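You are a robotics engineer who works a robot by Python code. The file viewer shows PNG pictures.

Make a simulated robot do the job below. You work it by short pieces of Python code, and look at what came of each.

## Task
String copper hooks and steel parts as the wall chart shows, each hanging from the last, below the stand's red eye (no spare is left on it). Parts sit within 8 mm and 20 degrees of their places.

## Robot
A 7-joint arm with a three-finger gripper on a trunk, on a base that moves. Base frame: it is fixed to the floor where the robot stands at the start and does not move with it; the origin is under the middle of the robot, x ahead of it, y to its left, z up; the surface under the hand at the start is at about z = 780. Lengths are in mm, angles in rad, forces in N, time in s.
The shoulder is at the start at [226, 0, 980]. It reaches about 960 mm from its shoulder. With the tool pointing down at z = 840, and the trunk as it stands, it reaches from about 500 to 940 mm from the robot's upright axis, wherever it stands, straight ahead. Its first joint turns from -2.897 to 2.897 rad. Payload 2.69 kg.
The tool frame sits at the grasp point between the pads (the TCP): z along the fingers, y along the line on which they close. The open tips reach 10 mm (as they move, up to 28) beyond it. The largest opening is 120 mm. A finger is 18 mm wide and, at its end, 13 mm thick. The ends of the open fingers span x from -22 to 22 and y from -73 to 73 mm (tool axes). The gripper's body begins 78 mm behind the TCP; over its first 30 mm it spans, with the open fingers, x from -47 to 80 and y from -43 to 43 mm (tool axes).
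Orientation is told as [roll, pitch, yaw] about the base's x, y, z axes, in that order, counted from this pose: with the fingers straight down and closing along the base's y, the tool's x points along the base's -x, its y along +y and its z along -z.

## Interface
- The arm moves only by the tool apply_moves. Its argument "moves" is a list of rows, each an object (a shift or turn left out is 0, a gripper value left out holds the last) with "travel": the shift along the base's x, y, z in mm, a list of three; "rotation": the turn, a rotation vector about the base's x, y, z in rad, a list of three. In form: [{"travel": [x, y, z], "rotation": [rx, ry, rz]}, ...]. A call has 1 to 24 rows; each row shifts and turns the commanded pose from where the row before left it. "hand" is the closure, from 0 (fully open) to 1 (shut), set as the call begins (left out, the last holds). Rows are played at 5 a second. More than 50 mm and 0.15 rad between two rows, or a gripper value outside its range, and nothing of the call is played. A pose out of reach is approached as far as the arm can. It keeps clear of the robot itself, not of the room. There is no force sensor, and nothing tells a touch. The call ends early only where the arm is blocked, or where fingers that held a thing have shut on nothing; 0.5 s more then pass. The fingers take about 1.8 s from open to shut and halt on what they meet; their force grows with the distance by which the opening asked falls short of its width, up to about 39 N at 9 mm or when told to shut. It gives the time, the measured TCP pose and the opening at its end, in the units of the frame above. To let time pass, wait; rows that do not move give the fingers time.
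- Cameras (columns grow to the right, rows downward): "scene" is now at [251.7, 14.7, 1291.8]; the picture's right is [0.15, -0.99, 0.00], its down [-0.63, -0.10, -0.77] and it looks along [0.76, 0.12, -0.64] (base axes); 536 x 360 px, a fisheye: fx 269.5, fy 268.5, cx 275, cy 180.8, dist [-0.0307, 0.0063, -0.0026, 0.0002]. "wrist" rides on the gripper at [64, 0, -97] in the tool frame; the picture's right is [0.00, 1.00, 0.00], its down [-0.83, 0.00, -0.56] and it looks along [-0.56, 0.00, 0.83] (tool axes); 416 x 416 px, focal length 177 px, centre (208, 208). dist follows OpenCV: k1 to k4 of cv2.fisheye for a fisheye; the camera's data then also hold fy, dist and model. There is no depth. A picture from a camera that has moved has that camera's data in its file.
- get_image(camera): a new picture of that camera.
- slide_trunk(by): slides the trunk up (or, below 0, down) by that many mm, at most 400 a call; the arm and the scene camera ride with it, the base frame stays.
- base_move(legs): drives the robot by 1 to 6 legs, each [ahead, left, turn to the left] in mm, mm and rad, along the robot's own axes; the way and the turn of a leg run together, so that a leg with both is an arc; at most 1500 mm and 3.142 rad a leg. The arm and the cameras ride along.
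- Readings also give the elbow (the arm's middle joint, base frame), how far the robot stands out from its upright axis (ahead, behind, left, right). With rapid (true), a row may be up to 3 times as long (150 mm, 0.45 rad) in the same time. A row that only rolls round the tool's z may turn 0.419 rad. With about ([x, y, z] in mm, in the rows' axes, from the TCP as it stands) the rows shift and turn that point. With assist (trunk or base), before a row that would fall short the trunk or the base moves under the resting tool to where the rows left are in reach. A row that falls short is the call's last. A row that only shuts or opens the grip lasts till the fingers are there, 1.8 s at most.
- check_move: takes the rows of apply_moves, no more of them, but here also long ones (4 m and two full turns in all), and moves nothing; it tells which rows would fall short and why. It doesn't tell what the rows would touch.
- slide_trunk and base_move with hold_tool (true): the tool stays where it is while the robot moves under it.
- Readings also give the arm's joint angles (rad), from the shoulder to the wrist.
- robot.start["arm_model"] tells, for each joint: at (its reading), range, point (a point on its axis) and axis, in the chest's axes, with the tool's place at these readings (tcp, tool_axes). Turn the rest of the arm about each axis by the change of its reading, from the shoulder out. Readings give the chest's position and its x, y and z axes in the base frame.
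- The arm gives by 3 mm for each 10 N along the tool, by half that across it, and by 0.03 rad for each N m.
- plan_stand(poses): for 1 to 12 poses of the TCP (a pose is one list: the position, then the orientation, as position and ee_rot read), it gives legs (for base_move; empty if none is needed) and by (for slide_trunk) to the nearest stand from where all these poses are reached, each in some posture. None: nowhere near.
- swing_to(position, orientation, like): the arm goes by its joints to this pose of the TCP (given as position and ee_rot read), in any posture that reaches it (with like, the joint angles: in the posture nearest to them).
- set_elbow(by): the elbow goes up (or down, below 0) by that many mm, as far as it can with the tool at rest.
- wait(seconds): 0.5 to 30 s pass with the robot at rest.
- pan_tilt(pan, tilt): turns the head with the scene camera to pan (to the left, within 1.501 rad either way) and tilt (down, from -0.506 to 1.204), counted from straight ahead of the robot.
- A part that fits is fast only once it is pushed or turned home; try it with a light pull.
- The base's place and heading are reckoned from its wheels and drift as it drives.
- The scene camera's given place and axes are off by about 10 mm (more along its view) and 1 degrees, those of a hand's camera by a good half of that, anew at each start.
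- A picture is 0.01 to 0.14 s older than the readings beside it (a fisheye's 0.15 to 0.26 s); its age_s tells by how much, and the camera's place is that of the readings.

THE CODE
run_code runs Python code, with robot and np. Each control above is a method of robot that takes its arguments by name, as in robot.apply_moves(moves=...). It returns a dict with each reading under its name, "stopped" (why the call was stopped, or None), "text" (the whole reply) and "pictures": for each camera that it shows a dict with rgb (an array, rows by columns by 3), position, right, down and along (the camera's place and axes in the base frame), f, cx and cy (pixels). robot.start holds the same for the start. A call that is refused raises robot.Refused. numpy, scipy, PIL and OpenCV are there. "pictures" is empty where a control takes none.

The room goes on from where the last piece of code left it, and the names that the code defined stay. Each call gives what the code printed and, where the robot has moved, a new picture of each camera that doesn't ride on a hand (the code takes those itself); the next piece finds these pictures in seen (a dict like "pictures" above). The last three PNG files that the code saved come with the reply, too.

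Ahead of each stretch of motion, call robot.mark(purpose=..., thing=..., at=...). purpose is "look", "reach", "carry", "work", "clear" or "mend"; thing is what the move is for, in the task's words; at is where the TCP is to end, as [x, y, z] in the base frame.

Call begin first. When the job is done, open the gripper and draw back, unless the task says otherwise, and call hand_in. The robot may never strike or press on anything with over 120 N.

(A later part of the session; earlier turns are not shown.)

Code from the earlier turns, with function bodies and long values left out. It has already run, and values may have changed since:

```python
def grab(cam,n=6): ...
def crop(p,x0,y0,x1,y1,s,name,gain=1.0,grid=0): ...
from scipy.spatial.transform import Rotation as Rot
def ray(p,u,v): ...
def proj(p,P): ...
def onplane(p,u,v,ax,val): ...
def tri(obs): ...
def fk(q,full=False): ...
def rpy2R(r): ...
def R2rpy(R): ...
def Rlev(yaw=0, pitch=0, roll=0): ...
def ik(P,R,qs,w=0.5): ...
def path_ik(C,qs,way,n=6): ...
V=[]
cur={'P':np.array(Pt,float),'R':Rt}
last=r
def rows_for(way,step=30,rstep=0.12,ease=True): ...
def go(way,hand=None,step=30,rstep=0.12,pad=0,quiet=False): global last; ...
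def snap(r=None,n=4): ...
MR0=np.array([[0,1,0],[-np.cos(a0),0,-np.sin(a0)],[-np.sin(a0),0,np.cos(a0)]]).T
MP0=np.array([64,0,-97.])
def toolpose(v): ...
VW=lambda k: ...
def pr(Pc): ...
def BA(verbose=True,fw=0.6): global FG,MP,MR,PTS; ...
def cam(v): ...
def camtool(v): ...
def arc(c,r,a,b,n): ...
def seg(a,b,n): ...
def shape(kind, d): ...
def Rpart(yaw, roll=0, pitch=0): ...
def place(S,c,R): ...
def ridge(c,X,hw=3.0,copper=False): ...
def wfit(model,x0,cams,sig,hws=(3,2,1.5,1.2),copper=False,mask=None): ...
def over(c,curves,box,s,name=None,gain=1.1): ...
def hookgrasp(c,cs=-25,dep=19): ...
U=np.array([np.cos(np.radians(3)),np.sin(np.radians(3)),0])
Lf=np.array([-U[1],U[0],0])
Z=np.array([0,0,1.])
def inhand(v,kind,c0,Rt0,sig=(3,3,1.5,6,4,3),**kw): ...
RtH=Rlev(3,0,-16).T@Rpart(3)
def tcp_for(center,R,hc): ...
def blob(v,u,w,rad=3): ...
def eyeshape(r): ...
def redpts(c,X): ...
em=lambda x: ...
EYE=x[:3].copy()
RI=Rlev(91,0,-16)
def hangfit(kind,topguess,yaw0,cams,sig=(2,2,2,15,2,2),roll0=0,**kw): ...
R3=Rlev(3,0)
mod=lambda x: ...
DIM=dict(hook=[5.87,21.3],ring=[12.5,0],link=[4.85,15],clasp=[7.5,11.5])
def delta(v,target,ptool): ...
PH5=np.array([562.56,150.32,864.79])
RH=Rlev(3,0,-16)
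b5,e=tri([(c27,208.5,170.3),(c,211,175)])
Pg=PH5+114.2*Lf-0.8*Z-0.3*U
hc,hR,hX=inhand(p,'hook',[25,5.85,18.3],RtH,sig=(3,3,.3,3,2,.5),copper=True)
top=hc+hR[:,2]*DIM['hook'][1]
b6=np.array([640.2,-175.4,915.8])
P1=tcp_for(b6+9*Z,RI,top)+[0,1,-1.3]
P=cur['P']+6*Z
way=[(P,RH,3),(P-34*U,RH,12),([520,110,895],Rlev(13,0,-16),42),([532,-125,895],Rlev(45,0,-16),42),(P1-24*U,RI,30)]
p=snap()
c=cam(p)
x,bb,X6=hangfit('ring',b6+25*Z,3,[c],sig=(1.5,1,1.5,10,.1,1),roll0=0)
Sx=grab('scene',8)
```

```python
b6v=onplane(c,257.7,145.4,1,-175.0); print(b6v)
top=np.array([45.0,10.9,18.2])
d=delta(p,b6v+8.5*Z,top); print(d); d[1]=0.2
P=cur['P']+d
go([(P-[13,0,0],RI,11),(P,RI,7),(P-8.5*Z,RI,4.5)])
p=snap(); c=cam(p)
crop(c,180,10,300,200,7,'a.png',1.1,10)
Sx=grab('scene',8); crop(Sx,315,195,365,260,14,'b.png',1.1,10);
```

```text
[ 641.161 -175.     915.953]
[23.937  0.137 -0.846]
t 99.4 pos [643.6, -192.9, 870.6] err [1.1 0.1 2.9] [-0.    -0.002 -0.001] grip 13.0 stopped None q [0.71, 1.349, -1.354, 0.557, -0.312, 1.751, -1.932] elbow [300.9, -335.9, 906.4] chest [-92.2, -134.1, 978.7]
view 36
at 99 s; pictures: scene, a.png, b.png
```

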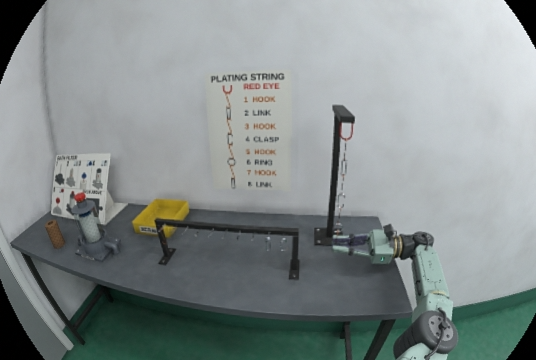

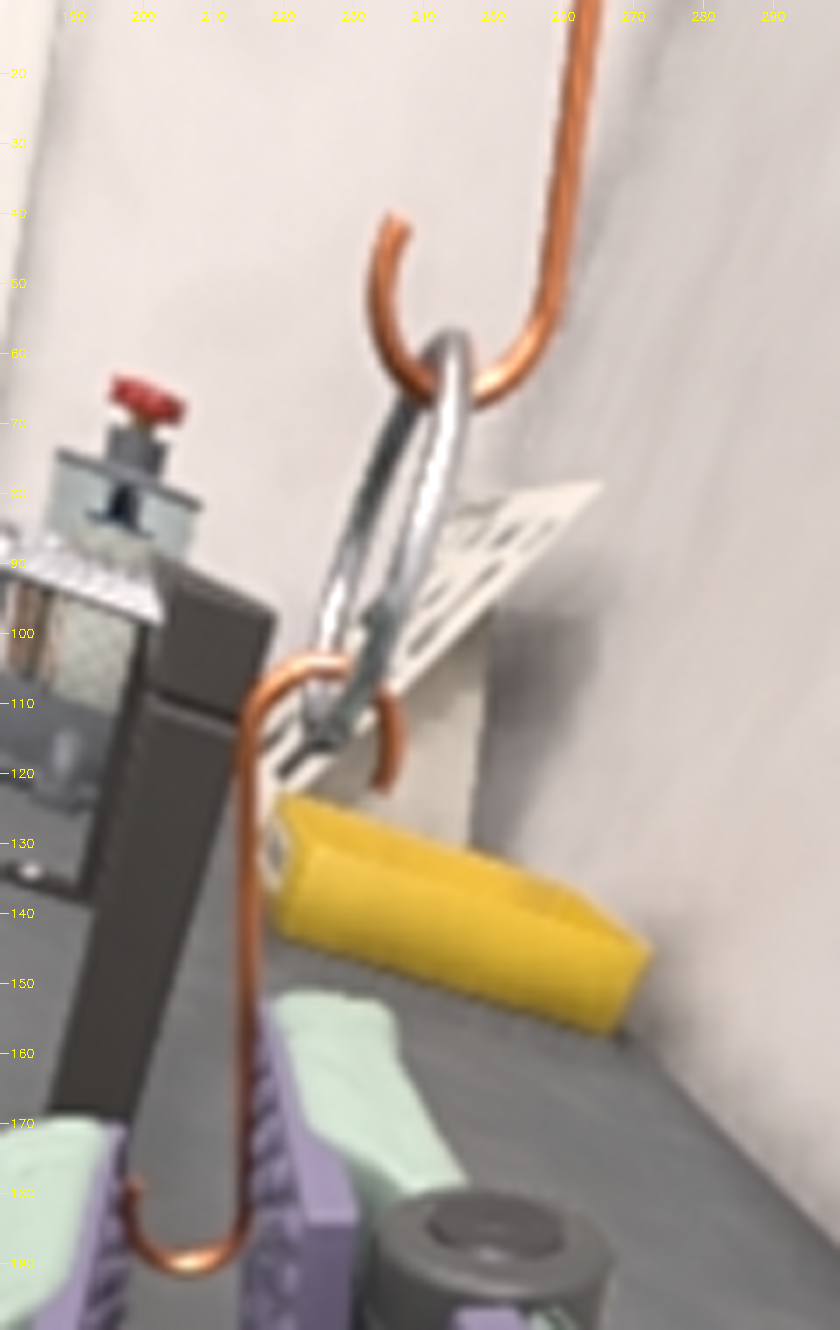

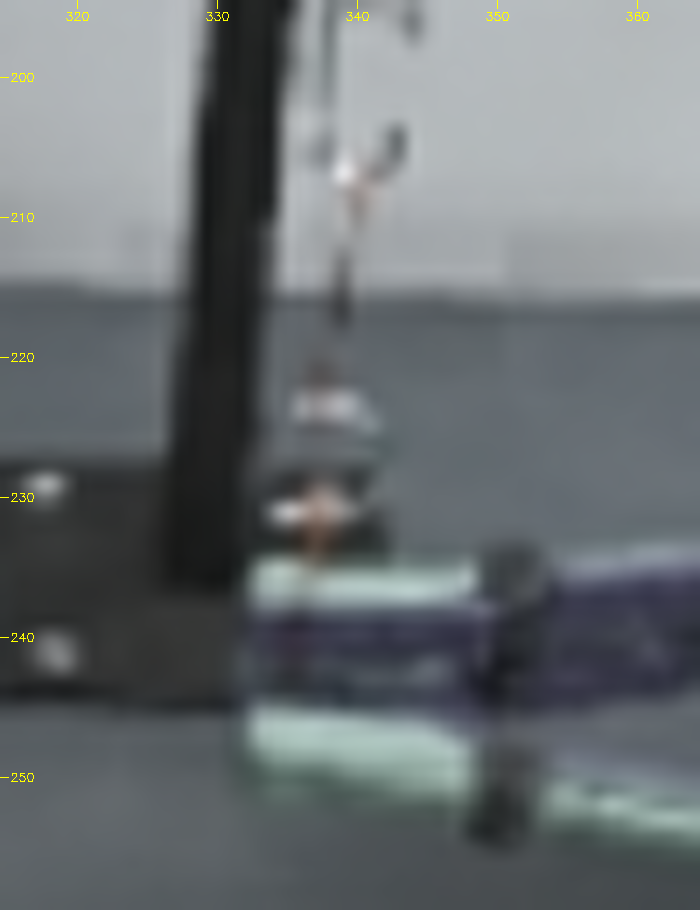

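```python
P=cur['P']+[0,0,-2.6]
go([(P,RI,4)])
robot.mark(purpose='clear',thing='copper hook',at=list(map(float,P+[-16,-34,0])))
go([],hand=0.78,pad=1)
go([(P-20*RI[:,2],RI,10),(P+[-16,-34,0],Rlev(78,0,-8),20)])
p=snap(); c=cam(p); iv7=len(V)-1
x,b7,X7=hangfit('hook',[640.8,-175.2,918.2],93,[c],sig=(1.5,.7,1.5,15,2,.3),copper=True)
over(c,[X7],(140,20,300,200),6,'a.png');
```

```text
t 100.0 pos [643.2, -193.4, 869.5] err [ 0.7 -0.4  4.4] [ 0.    -0.002 -0.003] grip 13.0 stopped None q [0.705, 1.347, -1.354, 0.545, -0.314, 1.756, -1.937] elbow [301.6, -333.7, 908.5] chest [-92.3, -134.1, 978.7]
t 100.5 pos [643.1, -193.2, 869.4] err [ 0.6 -0.2  4.3] [ 0.    -0.002 -0.003] grip 25.9 stopped None q [0.707, 1.347, -1.354, 0.545, -0.314, 1.756, -1.937] elbow [301.6, -333.7, 908.5] chest [-92.2, -134.1, 978.6]
t 102.2 pos [627.4, -227.6, 867.5] err [ 0.9 -0.6  2.4] [-0.006 -0.004  0.006] grip 25.9 stopped None q [1.023, 1.302, -1.426, 1.002, -0.304, 1.396, -1.74] elbow [219.7, -411.7, 888.3] chest [-91.4, -133.4, 980.1]
view 37
hook top [ 639.5 -174.   918.9   96.     0.9   -0.1] [0.2 0.7 0.2 2.4 0.3 0.3] [47] 0.1 bottom [ 638.7 -173.9  864.5]
at 102 s; pictures: scene, a.png
```

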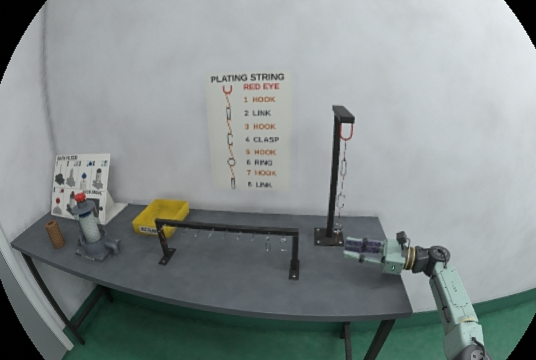

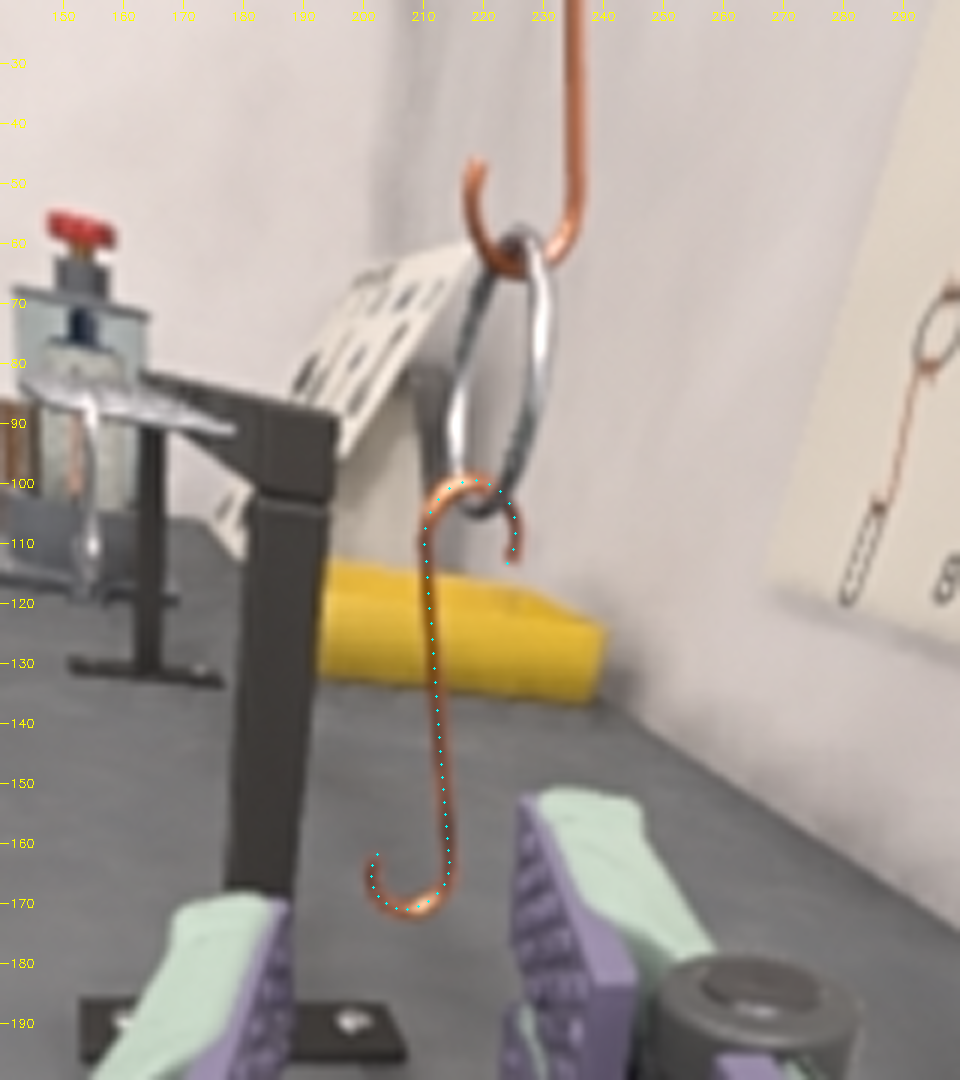

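```python
RL=Rlev(3,12); cL=np.array([589.3,0.4,898.8]); Pg=cL-5*Z-19*RL[:,2]-2*Z+0.3*Lf; print(Pg)
robot.mark(purpose='reach',thing='steel link',at=list(map(float,Pg)))
way=[([535,-180,888],Rlev(38,6,-3),45),([525,-40,898],Rlev(10,11,0),40),(Pg-30*U,RL,20)]
print(robot.check_move(moves=rows_for(way,rstep=0.14)[0])['text'])
go(way,hand=0.845,rstep=0.14)
p=snap(); c=cam(p)
x,bb,X=hangfit('link',cL+19.85*Z,3,[c],sig=(.5,2,2,3,1,.3))
over(c,[X],(120,70,300,220),6,'a.png'); print(delta(p,(x[:3]+bb)/2,RL.T@(5*Z)+[0,0,19]))
```

```text
[570.725  -0.273 895.75 ]
every row is in reach
t 105.3 pos [544.1, -2.0, 900.3] err [ 3.3 -0.2  4.5] [-0.002  0.001  0.005] grip 18.1 stopped None q [0.792, 1.792, -1.77, 2.393, 0.197, -1.464, -1.293] elbow [281.6, -359.6, 1053.4] chest [-91.5, -133.6, 980.6]
view 38
link top [589.4   0.4 918.5   4.4  -0.5  -0. ] [0.4 0.1 0.2 3.1 0.3 0.3] [49] 0.13 bottom [589.4   0.1 878.8]
[28.081  0.903 -0.887]
at 105 s; pictures: scene, a.png
```

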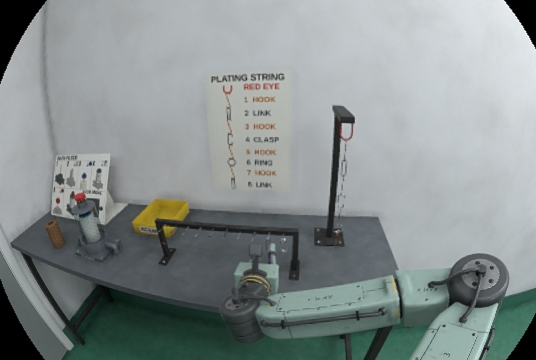

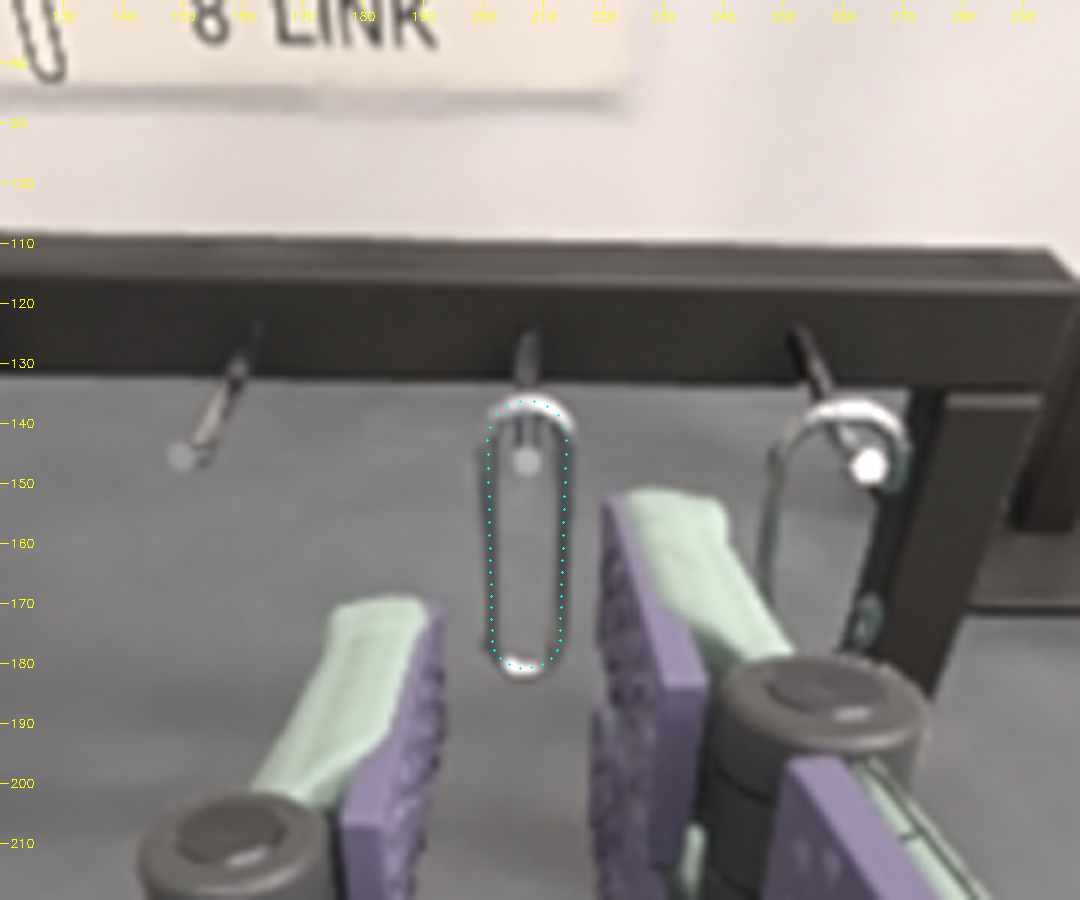

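```python
def toolpose(v):
    Rc=np.array([v['right'],v['down'],v['along']]).T; Ra=Rc@MR0.T
    R=Rot.from_matrix([Ra,v['R'],v['Rc']]).mean(weights=[1,1,0.3]).as_matrix()
    return (v['position']-R@MP0+v['P'])/2,R
c=cam(p); x,bb,X=hangfit('link',cL+19.85*Z,3,[c],sig=(.5,2,2,3,1,.3))
d=delta(p,(x[:3]+bb)/2,RL.T@(5*Z)+[0,0,19]); print(d)
cur['P']=toolpose(p)[0]
go([(cur['P']+d,RL,10)])
go([],hand=0.935,pad=1)
p=snap(); c=cam(p)
RtL=RL.T@Rpart(3); Pn,Rn=toolpose(p); g=Rn.T@(cL-Pn); print(g)
lc,lR,lX=inhand(p,'link',g,RtL,sig=(3,3,.3,2,2,.3))
over(camtool(p),[lX],(120,110,300,260),6,'a.png');
```

```text
link top [589.8   0.5 920.1   4.5  -0.5  -0.1] [0.6 0.1 0.3 3.1 0.3 0.3] [49] 0.15 bottom [589.9   0.1 880.4]
[27.53   0.884 -0.599]
t 106.5 pos [569.8, -1.4, 897.6] err [-1.5 -0.6 -1.7] [-0.002  0.002 -0.002] grip 18.1 stopped None q [0.777, 1.784, -1.773, 2.314, 0.199, -1.41, -1.307] elbow [288.3, -354.1, 1048.7] chest [-91.5, -133.5, 980.6]
t 107.5 pos [569.8, -1.2, 897.7] err [-1.5 -0.4 -1.6] [-0.002  0.002 -0.002] grip 11.9 stopped None q [0.775, 1.784, -1.773, 2.314, 0.199, -1.41, -1.307] elbow [284.5, -356.0, 1050.2] chest [-91.5, -133.5, 980.6]
view 39
[ 5.147 -0.766 19.521]
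in hand [ 5.16 -0.04 19.63 -0.54  1.6  -0.09] [0.2 0.1 0.3 2.  0.4 0.3] [41] 0.16
at 108 s; pictures: scene, a.png
```

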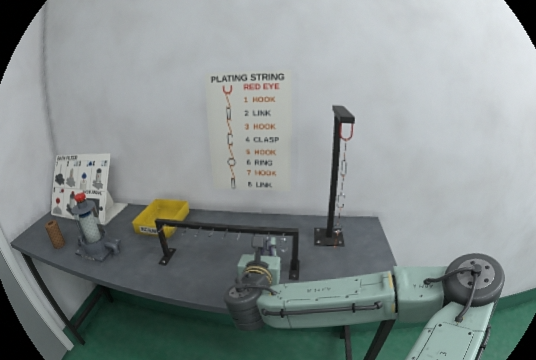

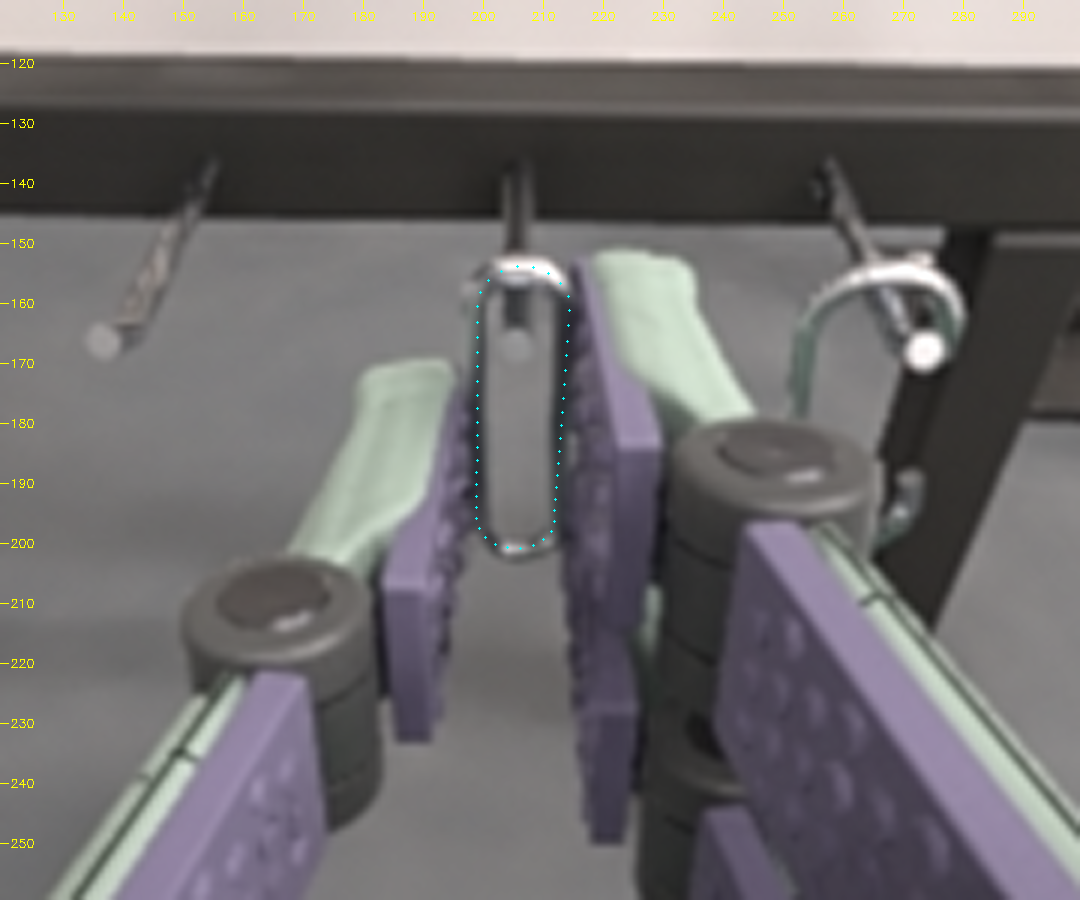

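```python
ltop=lc+RtL[:,2]*sum(DIM['link']); ltop[1]=0; print(ltop)
c37=cam(V[iv7]); x,b7,X7=hangfit('hook',[640.3,-174.8,919],93,[c37],sig=(1.5,.7,1.5,15,2,.3),copper=True)
Pins=tcp_for(b7+13.7*Z-0.3*U,RL,ltop)+[1,0,1.5]; print(Pins)
P=cur['P']+6*Z
robot.mark(purpose='carry',thing='steel link',at=list(map(float,Pins-12*Z)))
go([(P,RL,3),(P-36*U,RL,10),([540,-135,876],Rlev(6,12),35),(Pins-23*U,RL,19)])
p=snap(); c=cam(p)
crop(c,160,50,260,220,7,'a.png',1.2,10);
```

```text
[24.576  0.    15.501]
hook top [ 639.7 -174.   919.8   96.1    0.8   -0.1] [0.2 0.7 0.2 2.4 0.2 0.3] [47] 0.1 bottom [ 638.9 -174.   865.4]
[ 619.318 -175.067  859.809]
t 110.8 pos [595.2, -177.8, 856.2] err [-1.1 -1.5 -3.6] [-0.002 -0.002  0.001] grip 11.9 stopped None q [1.227, 1.772, -1.899, 2.267, -0.072, -0.934, -1.253] elbow [159.3, -457.7, 1040.2] chest [-91.6, -133.5, 980.4]
view 40
at 111 s; pictures: scene, a.png
```

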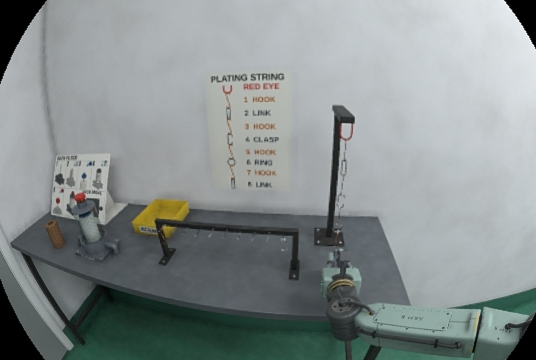

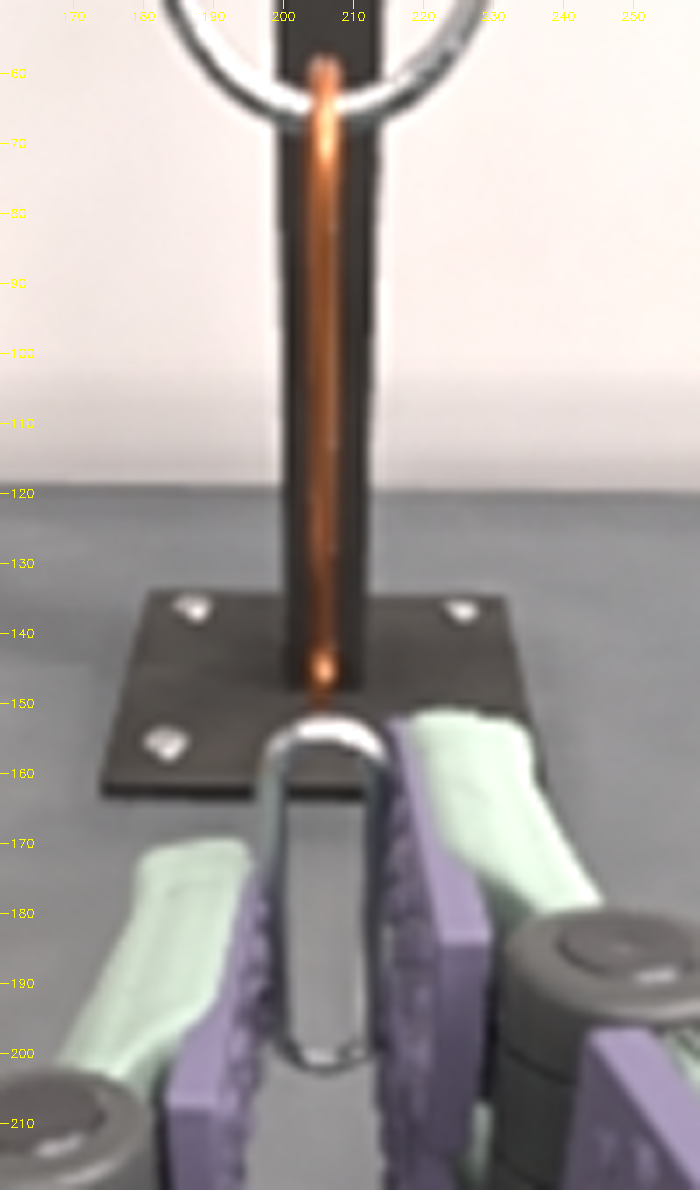

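```python
t7,e=tri([(c37,218.7,99.6),(c,206,59.3)]); print(t7,e)
tp7,e=tri([(c37,202.2,162.5),(c,205.8,144.7)]); print(tp7,e)
b7,e=tri([(c37,207.3,171),(c,205.6,151.3)]); print(b7,e)
b7v=onplane(c,205.6,151.3,0,b7[0]); print(b7v)
d=delta(p,b7v+13.8*Z-0.2*U,ltop); print(d)
assert abs(d[0]-23)<4 and abs(d[1]-1.2)<2 and abs(d[2])<4
P=cur['P']+d
go([(P-12*U,RL,12),(P,RL,6),(P-9*Z+0.2*U,RL,4.5)])
p=snap(); c=cam(p)
crop(c,165,40,255,215,7,'a.png',1.2,10);
print(delta(p,b7v+2.3*Z,ltop))
```

```text
[ 638.881 -174.288  919.391] [array([-0.1,  0.5]), array([ 0. , -0.8])]
[ 633.553 -174.936  873.447] [array([ 0.2, -0.3]), array([0.1, 0.5])]
[ 639.204 -174.432  865.731] [array([ 0.1, -0.1]), array([0. , 0.1])]
[ 639.204 -174.414  865.827]
[23.53   1.878  2.797]
t 112.4 pos [618.5, -176.1, 851.2] err [-1.6 -1.7 -2.4] [-0.002 -0.003  0.001] grip 11.9 stopped None q [1.176, 1.754, -1.904, 2.19, -0.066, -0.911, -1.257] elbow [179.1, -449.4, 1035.5] chest [-91.5, -133.5, 980.4]
view 41
[ 0.577 -0.097 -4.219]
at 112 s; pictures: scene, a.png
```

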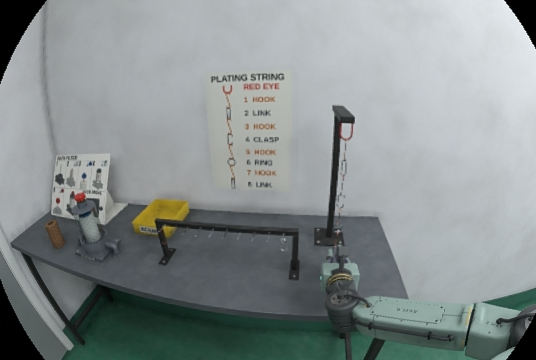

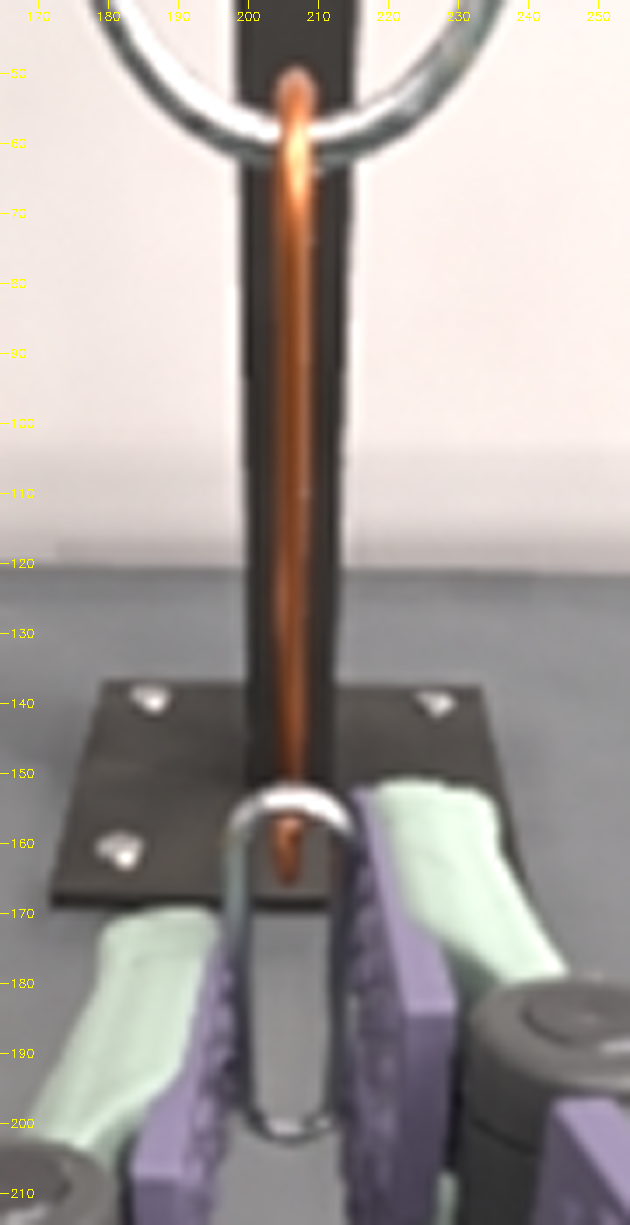

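```python
P=cur['P']+[0.5,0,-4.0]
go([(P,RL,4)])
p=snap(); c=cam(p)
crop(c,175,110,240,215,10,'a.png',1.2,10);
print(delta(p,b7v+2.3*Z,ltop))
```

```text
t 113.1 pos [619.0, -175.3, 848.5] err [-1.6 -0.9 -1.1] [-0.002  0.     0.   ] grip 11.9 stopped None q [1.175, 1.745, -1.911, 2.189, -0.077, -0.913, -1.257] elbow [177.0, -448.3, 1032.6] chest [-91.5, -133.5, 980.4]
view 42
[-0.018  0.167 -0.343]
at 113 s; pictures: scene, a.png
```

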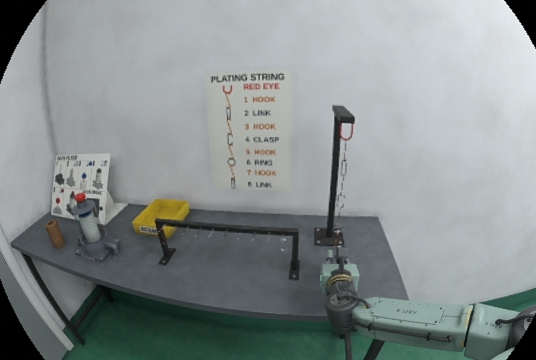

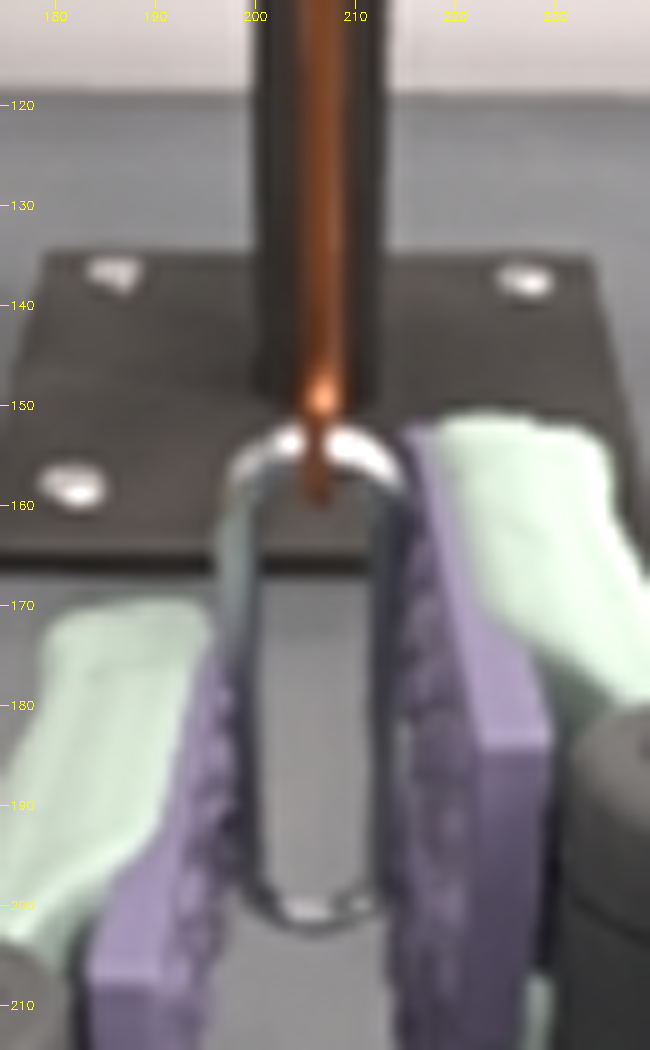

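```python
PE=[503,-262,1085]
robot.mark(purpose='clear',thing='steel link',at=PE)
go([],hand=0.78,pad=1)
go([(P-22*U,RL,11),(P-60*U+15*Z,RL,21),(PE,Rlev(33,0),40)],hand=0.0)
p=snap(n=8); c=cam(p)
crop(p,130,0,290,150,8,'a.png',1.05,20); crop(p,130,140,290,290,8,'b.png',1.1,20)
Sx=grab('scene',8); crop(Sx,130,60,400,300,5,'c.png',1.15,20);
```

```text
t 113.9 pos [619.0, -175.3, 848.5] err [-1.6 -0.9 -1.1] [-0.002  0.     0.   ] grip 25.7 stopped None q [1.175, 1.745, -1.911, 2.189, -0.077, -0.915, -1.257] elbow [177.0, -448.3, 1032.6] chest [-91.5, -133.5, 980.4]
t 117.4 pos [505.2, -263.5, 1083.3] err [ 2.2 -1.5 -1.7] [ 0.001 -0.004  0.002] grip 119.6 stopped None q [1.801, 1.709, -1.36, 2.136, -0.197, 0.236, -1.133] elbow [-38.5, -486.3, 1038.3] chest [-91.5, -133.5, 980.4]
view 43
at 117 s; pictures: scene, a.png, b.png, c.png
```

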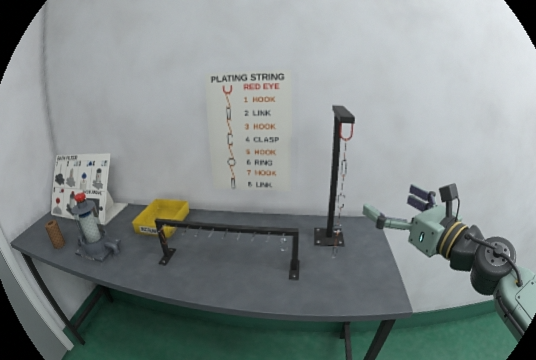

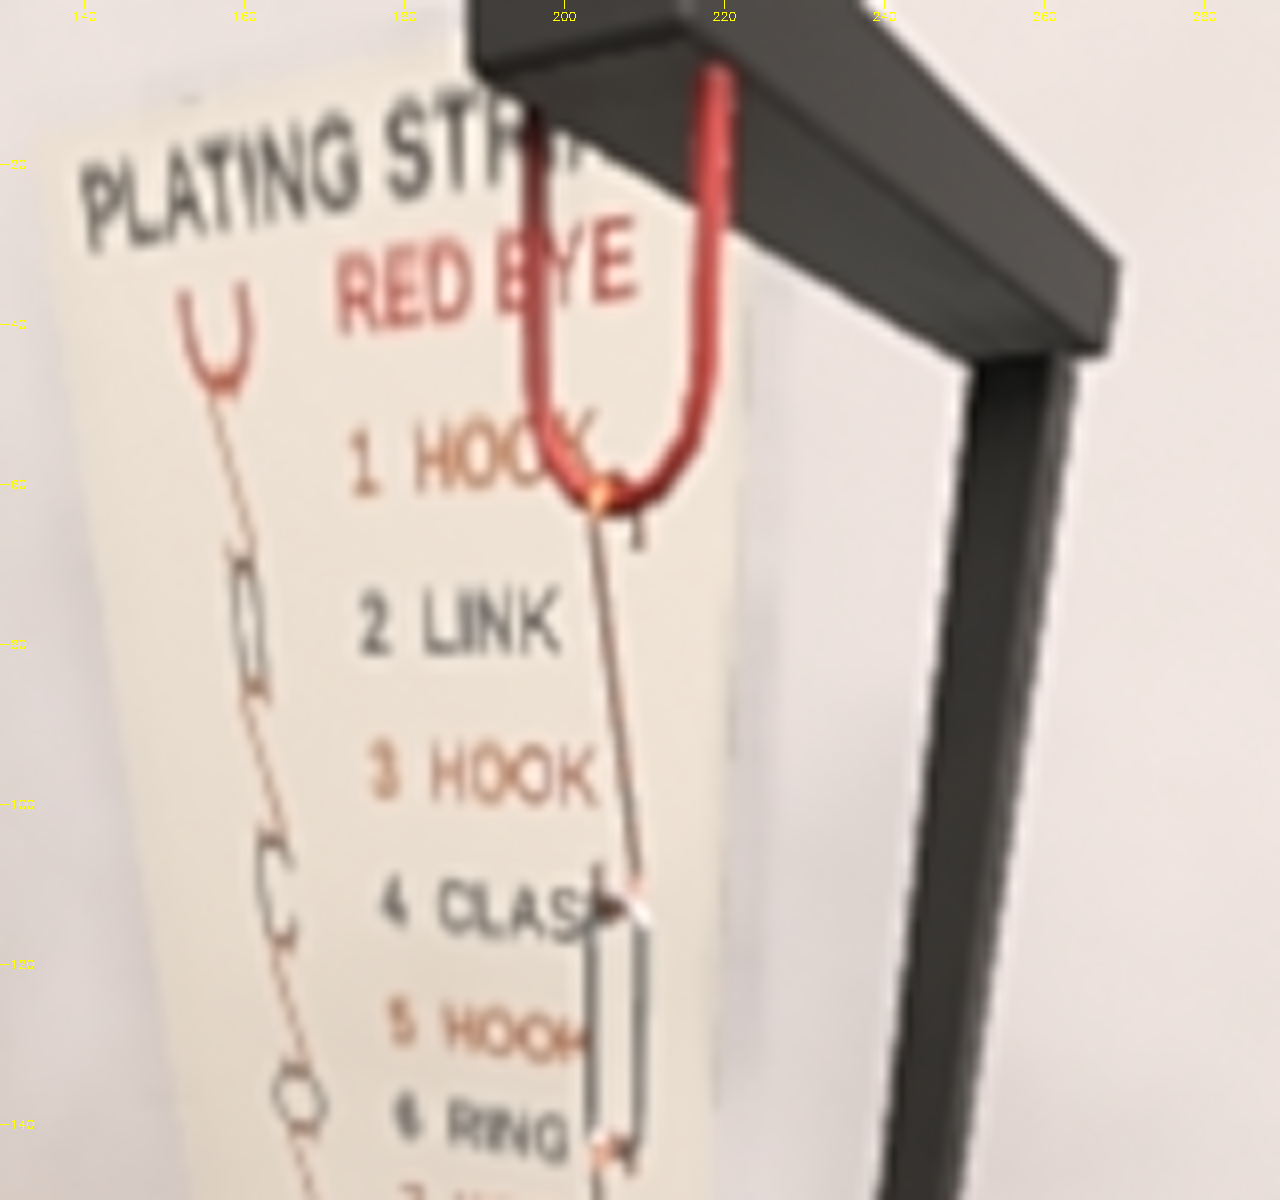

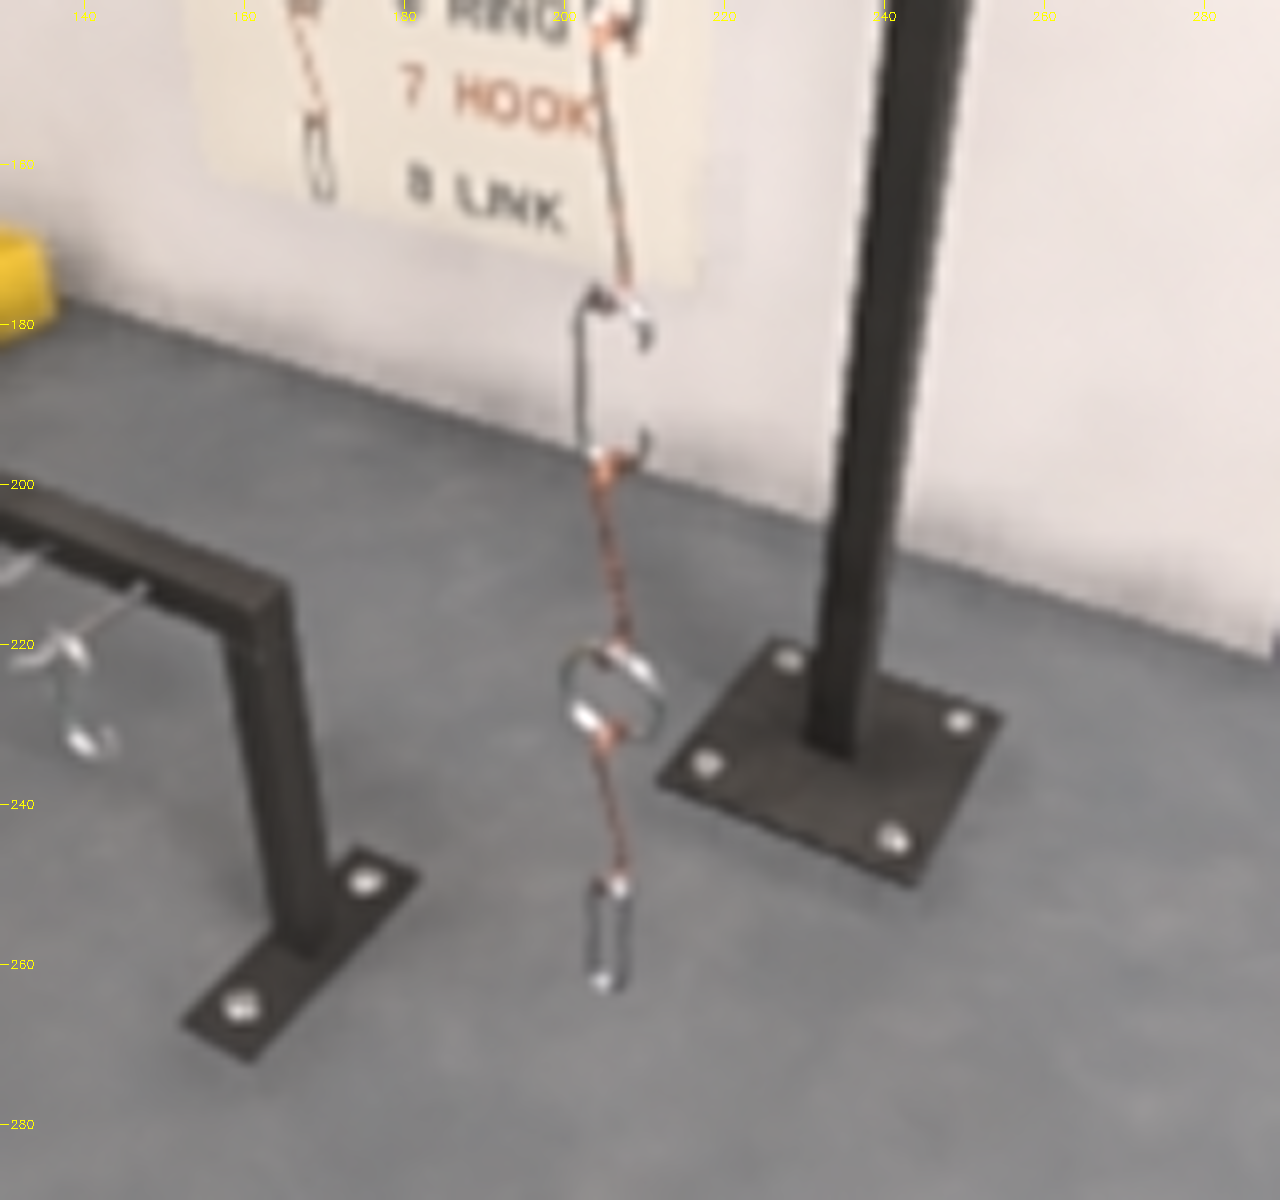

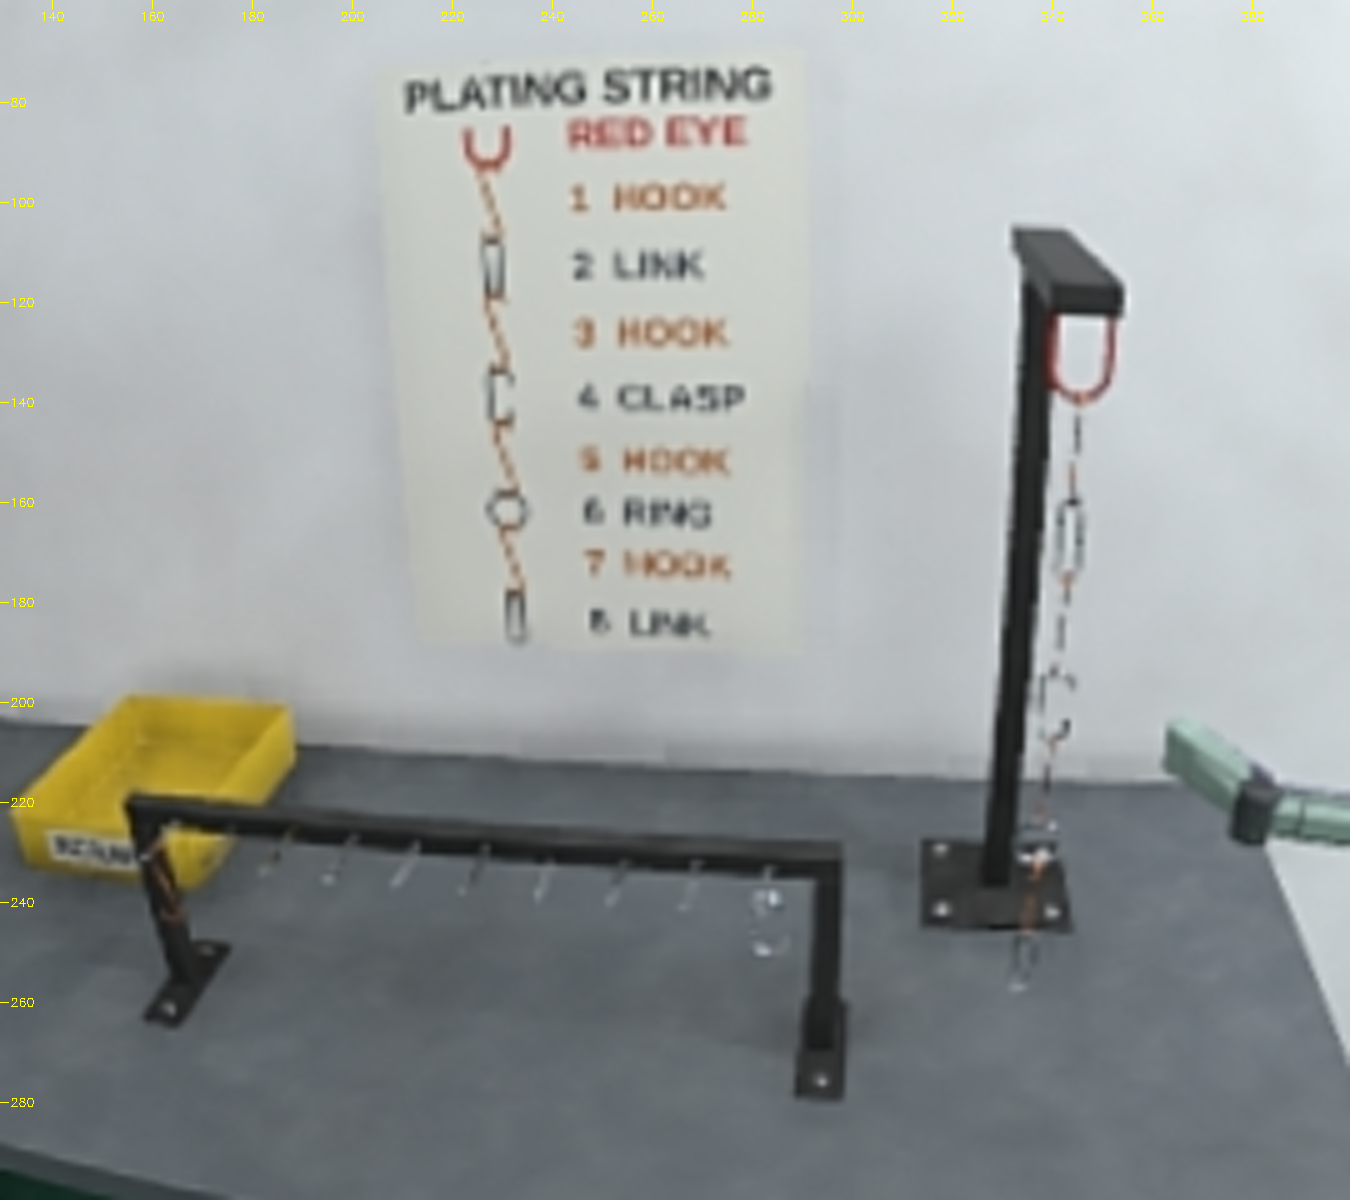

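```python
r=robot.wait(seconds=2); p2=snap(r,8)
print(np.abs(p2['rgb']-p['rgb'])[50:270,195:220].mean(),np.abs(p2['rgb']-p['rgb'])[50:270,195:220].max())
c=cam(p2); z=EYE[2]+2.8; cur_=[]
for k in ['hook','link','hook','clasp','hook','ring','hook','link']:
    L=sum(DIM[k]); cur_.append(place(shape(k,DIM[k]),[639.3,-174.4,z-L],Rpart(93 if k=='hook' else 3))[::2]); z-=2*L-2.4
over(c,cur_,(165,40,250,280),6,'a.png');
```

```text
view 44
3.481492424242424 32.5
at 119 s; pictures: scene, a.png
```

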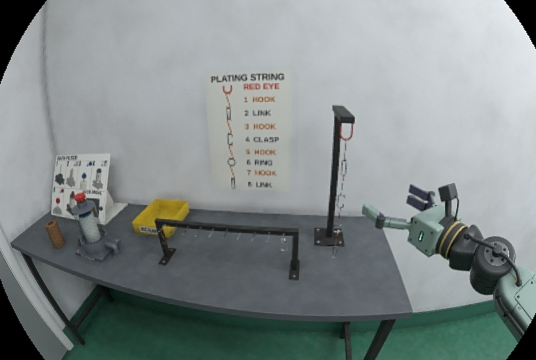

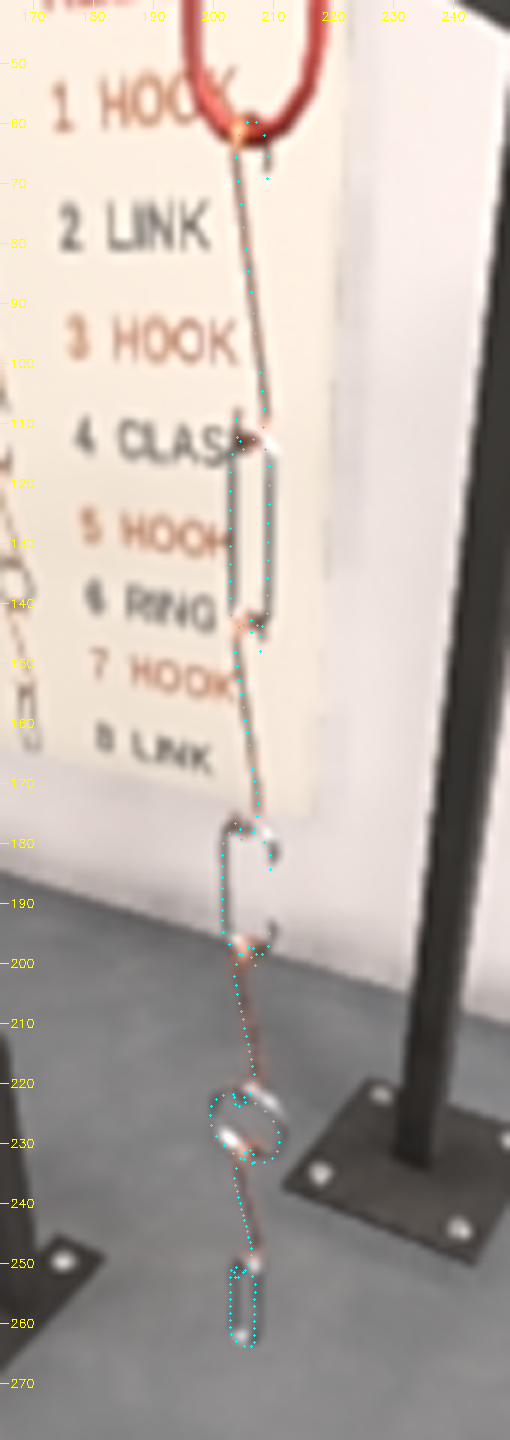

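Request:
hand_in()

```text
Handed in.
```

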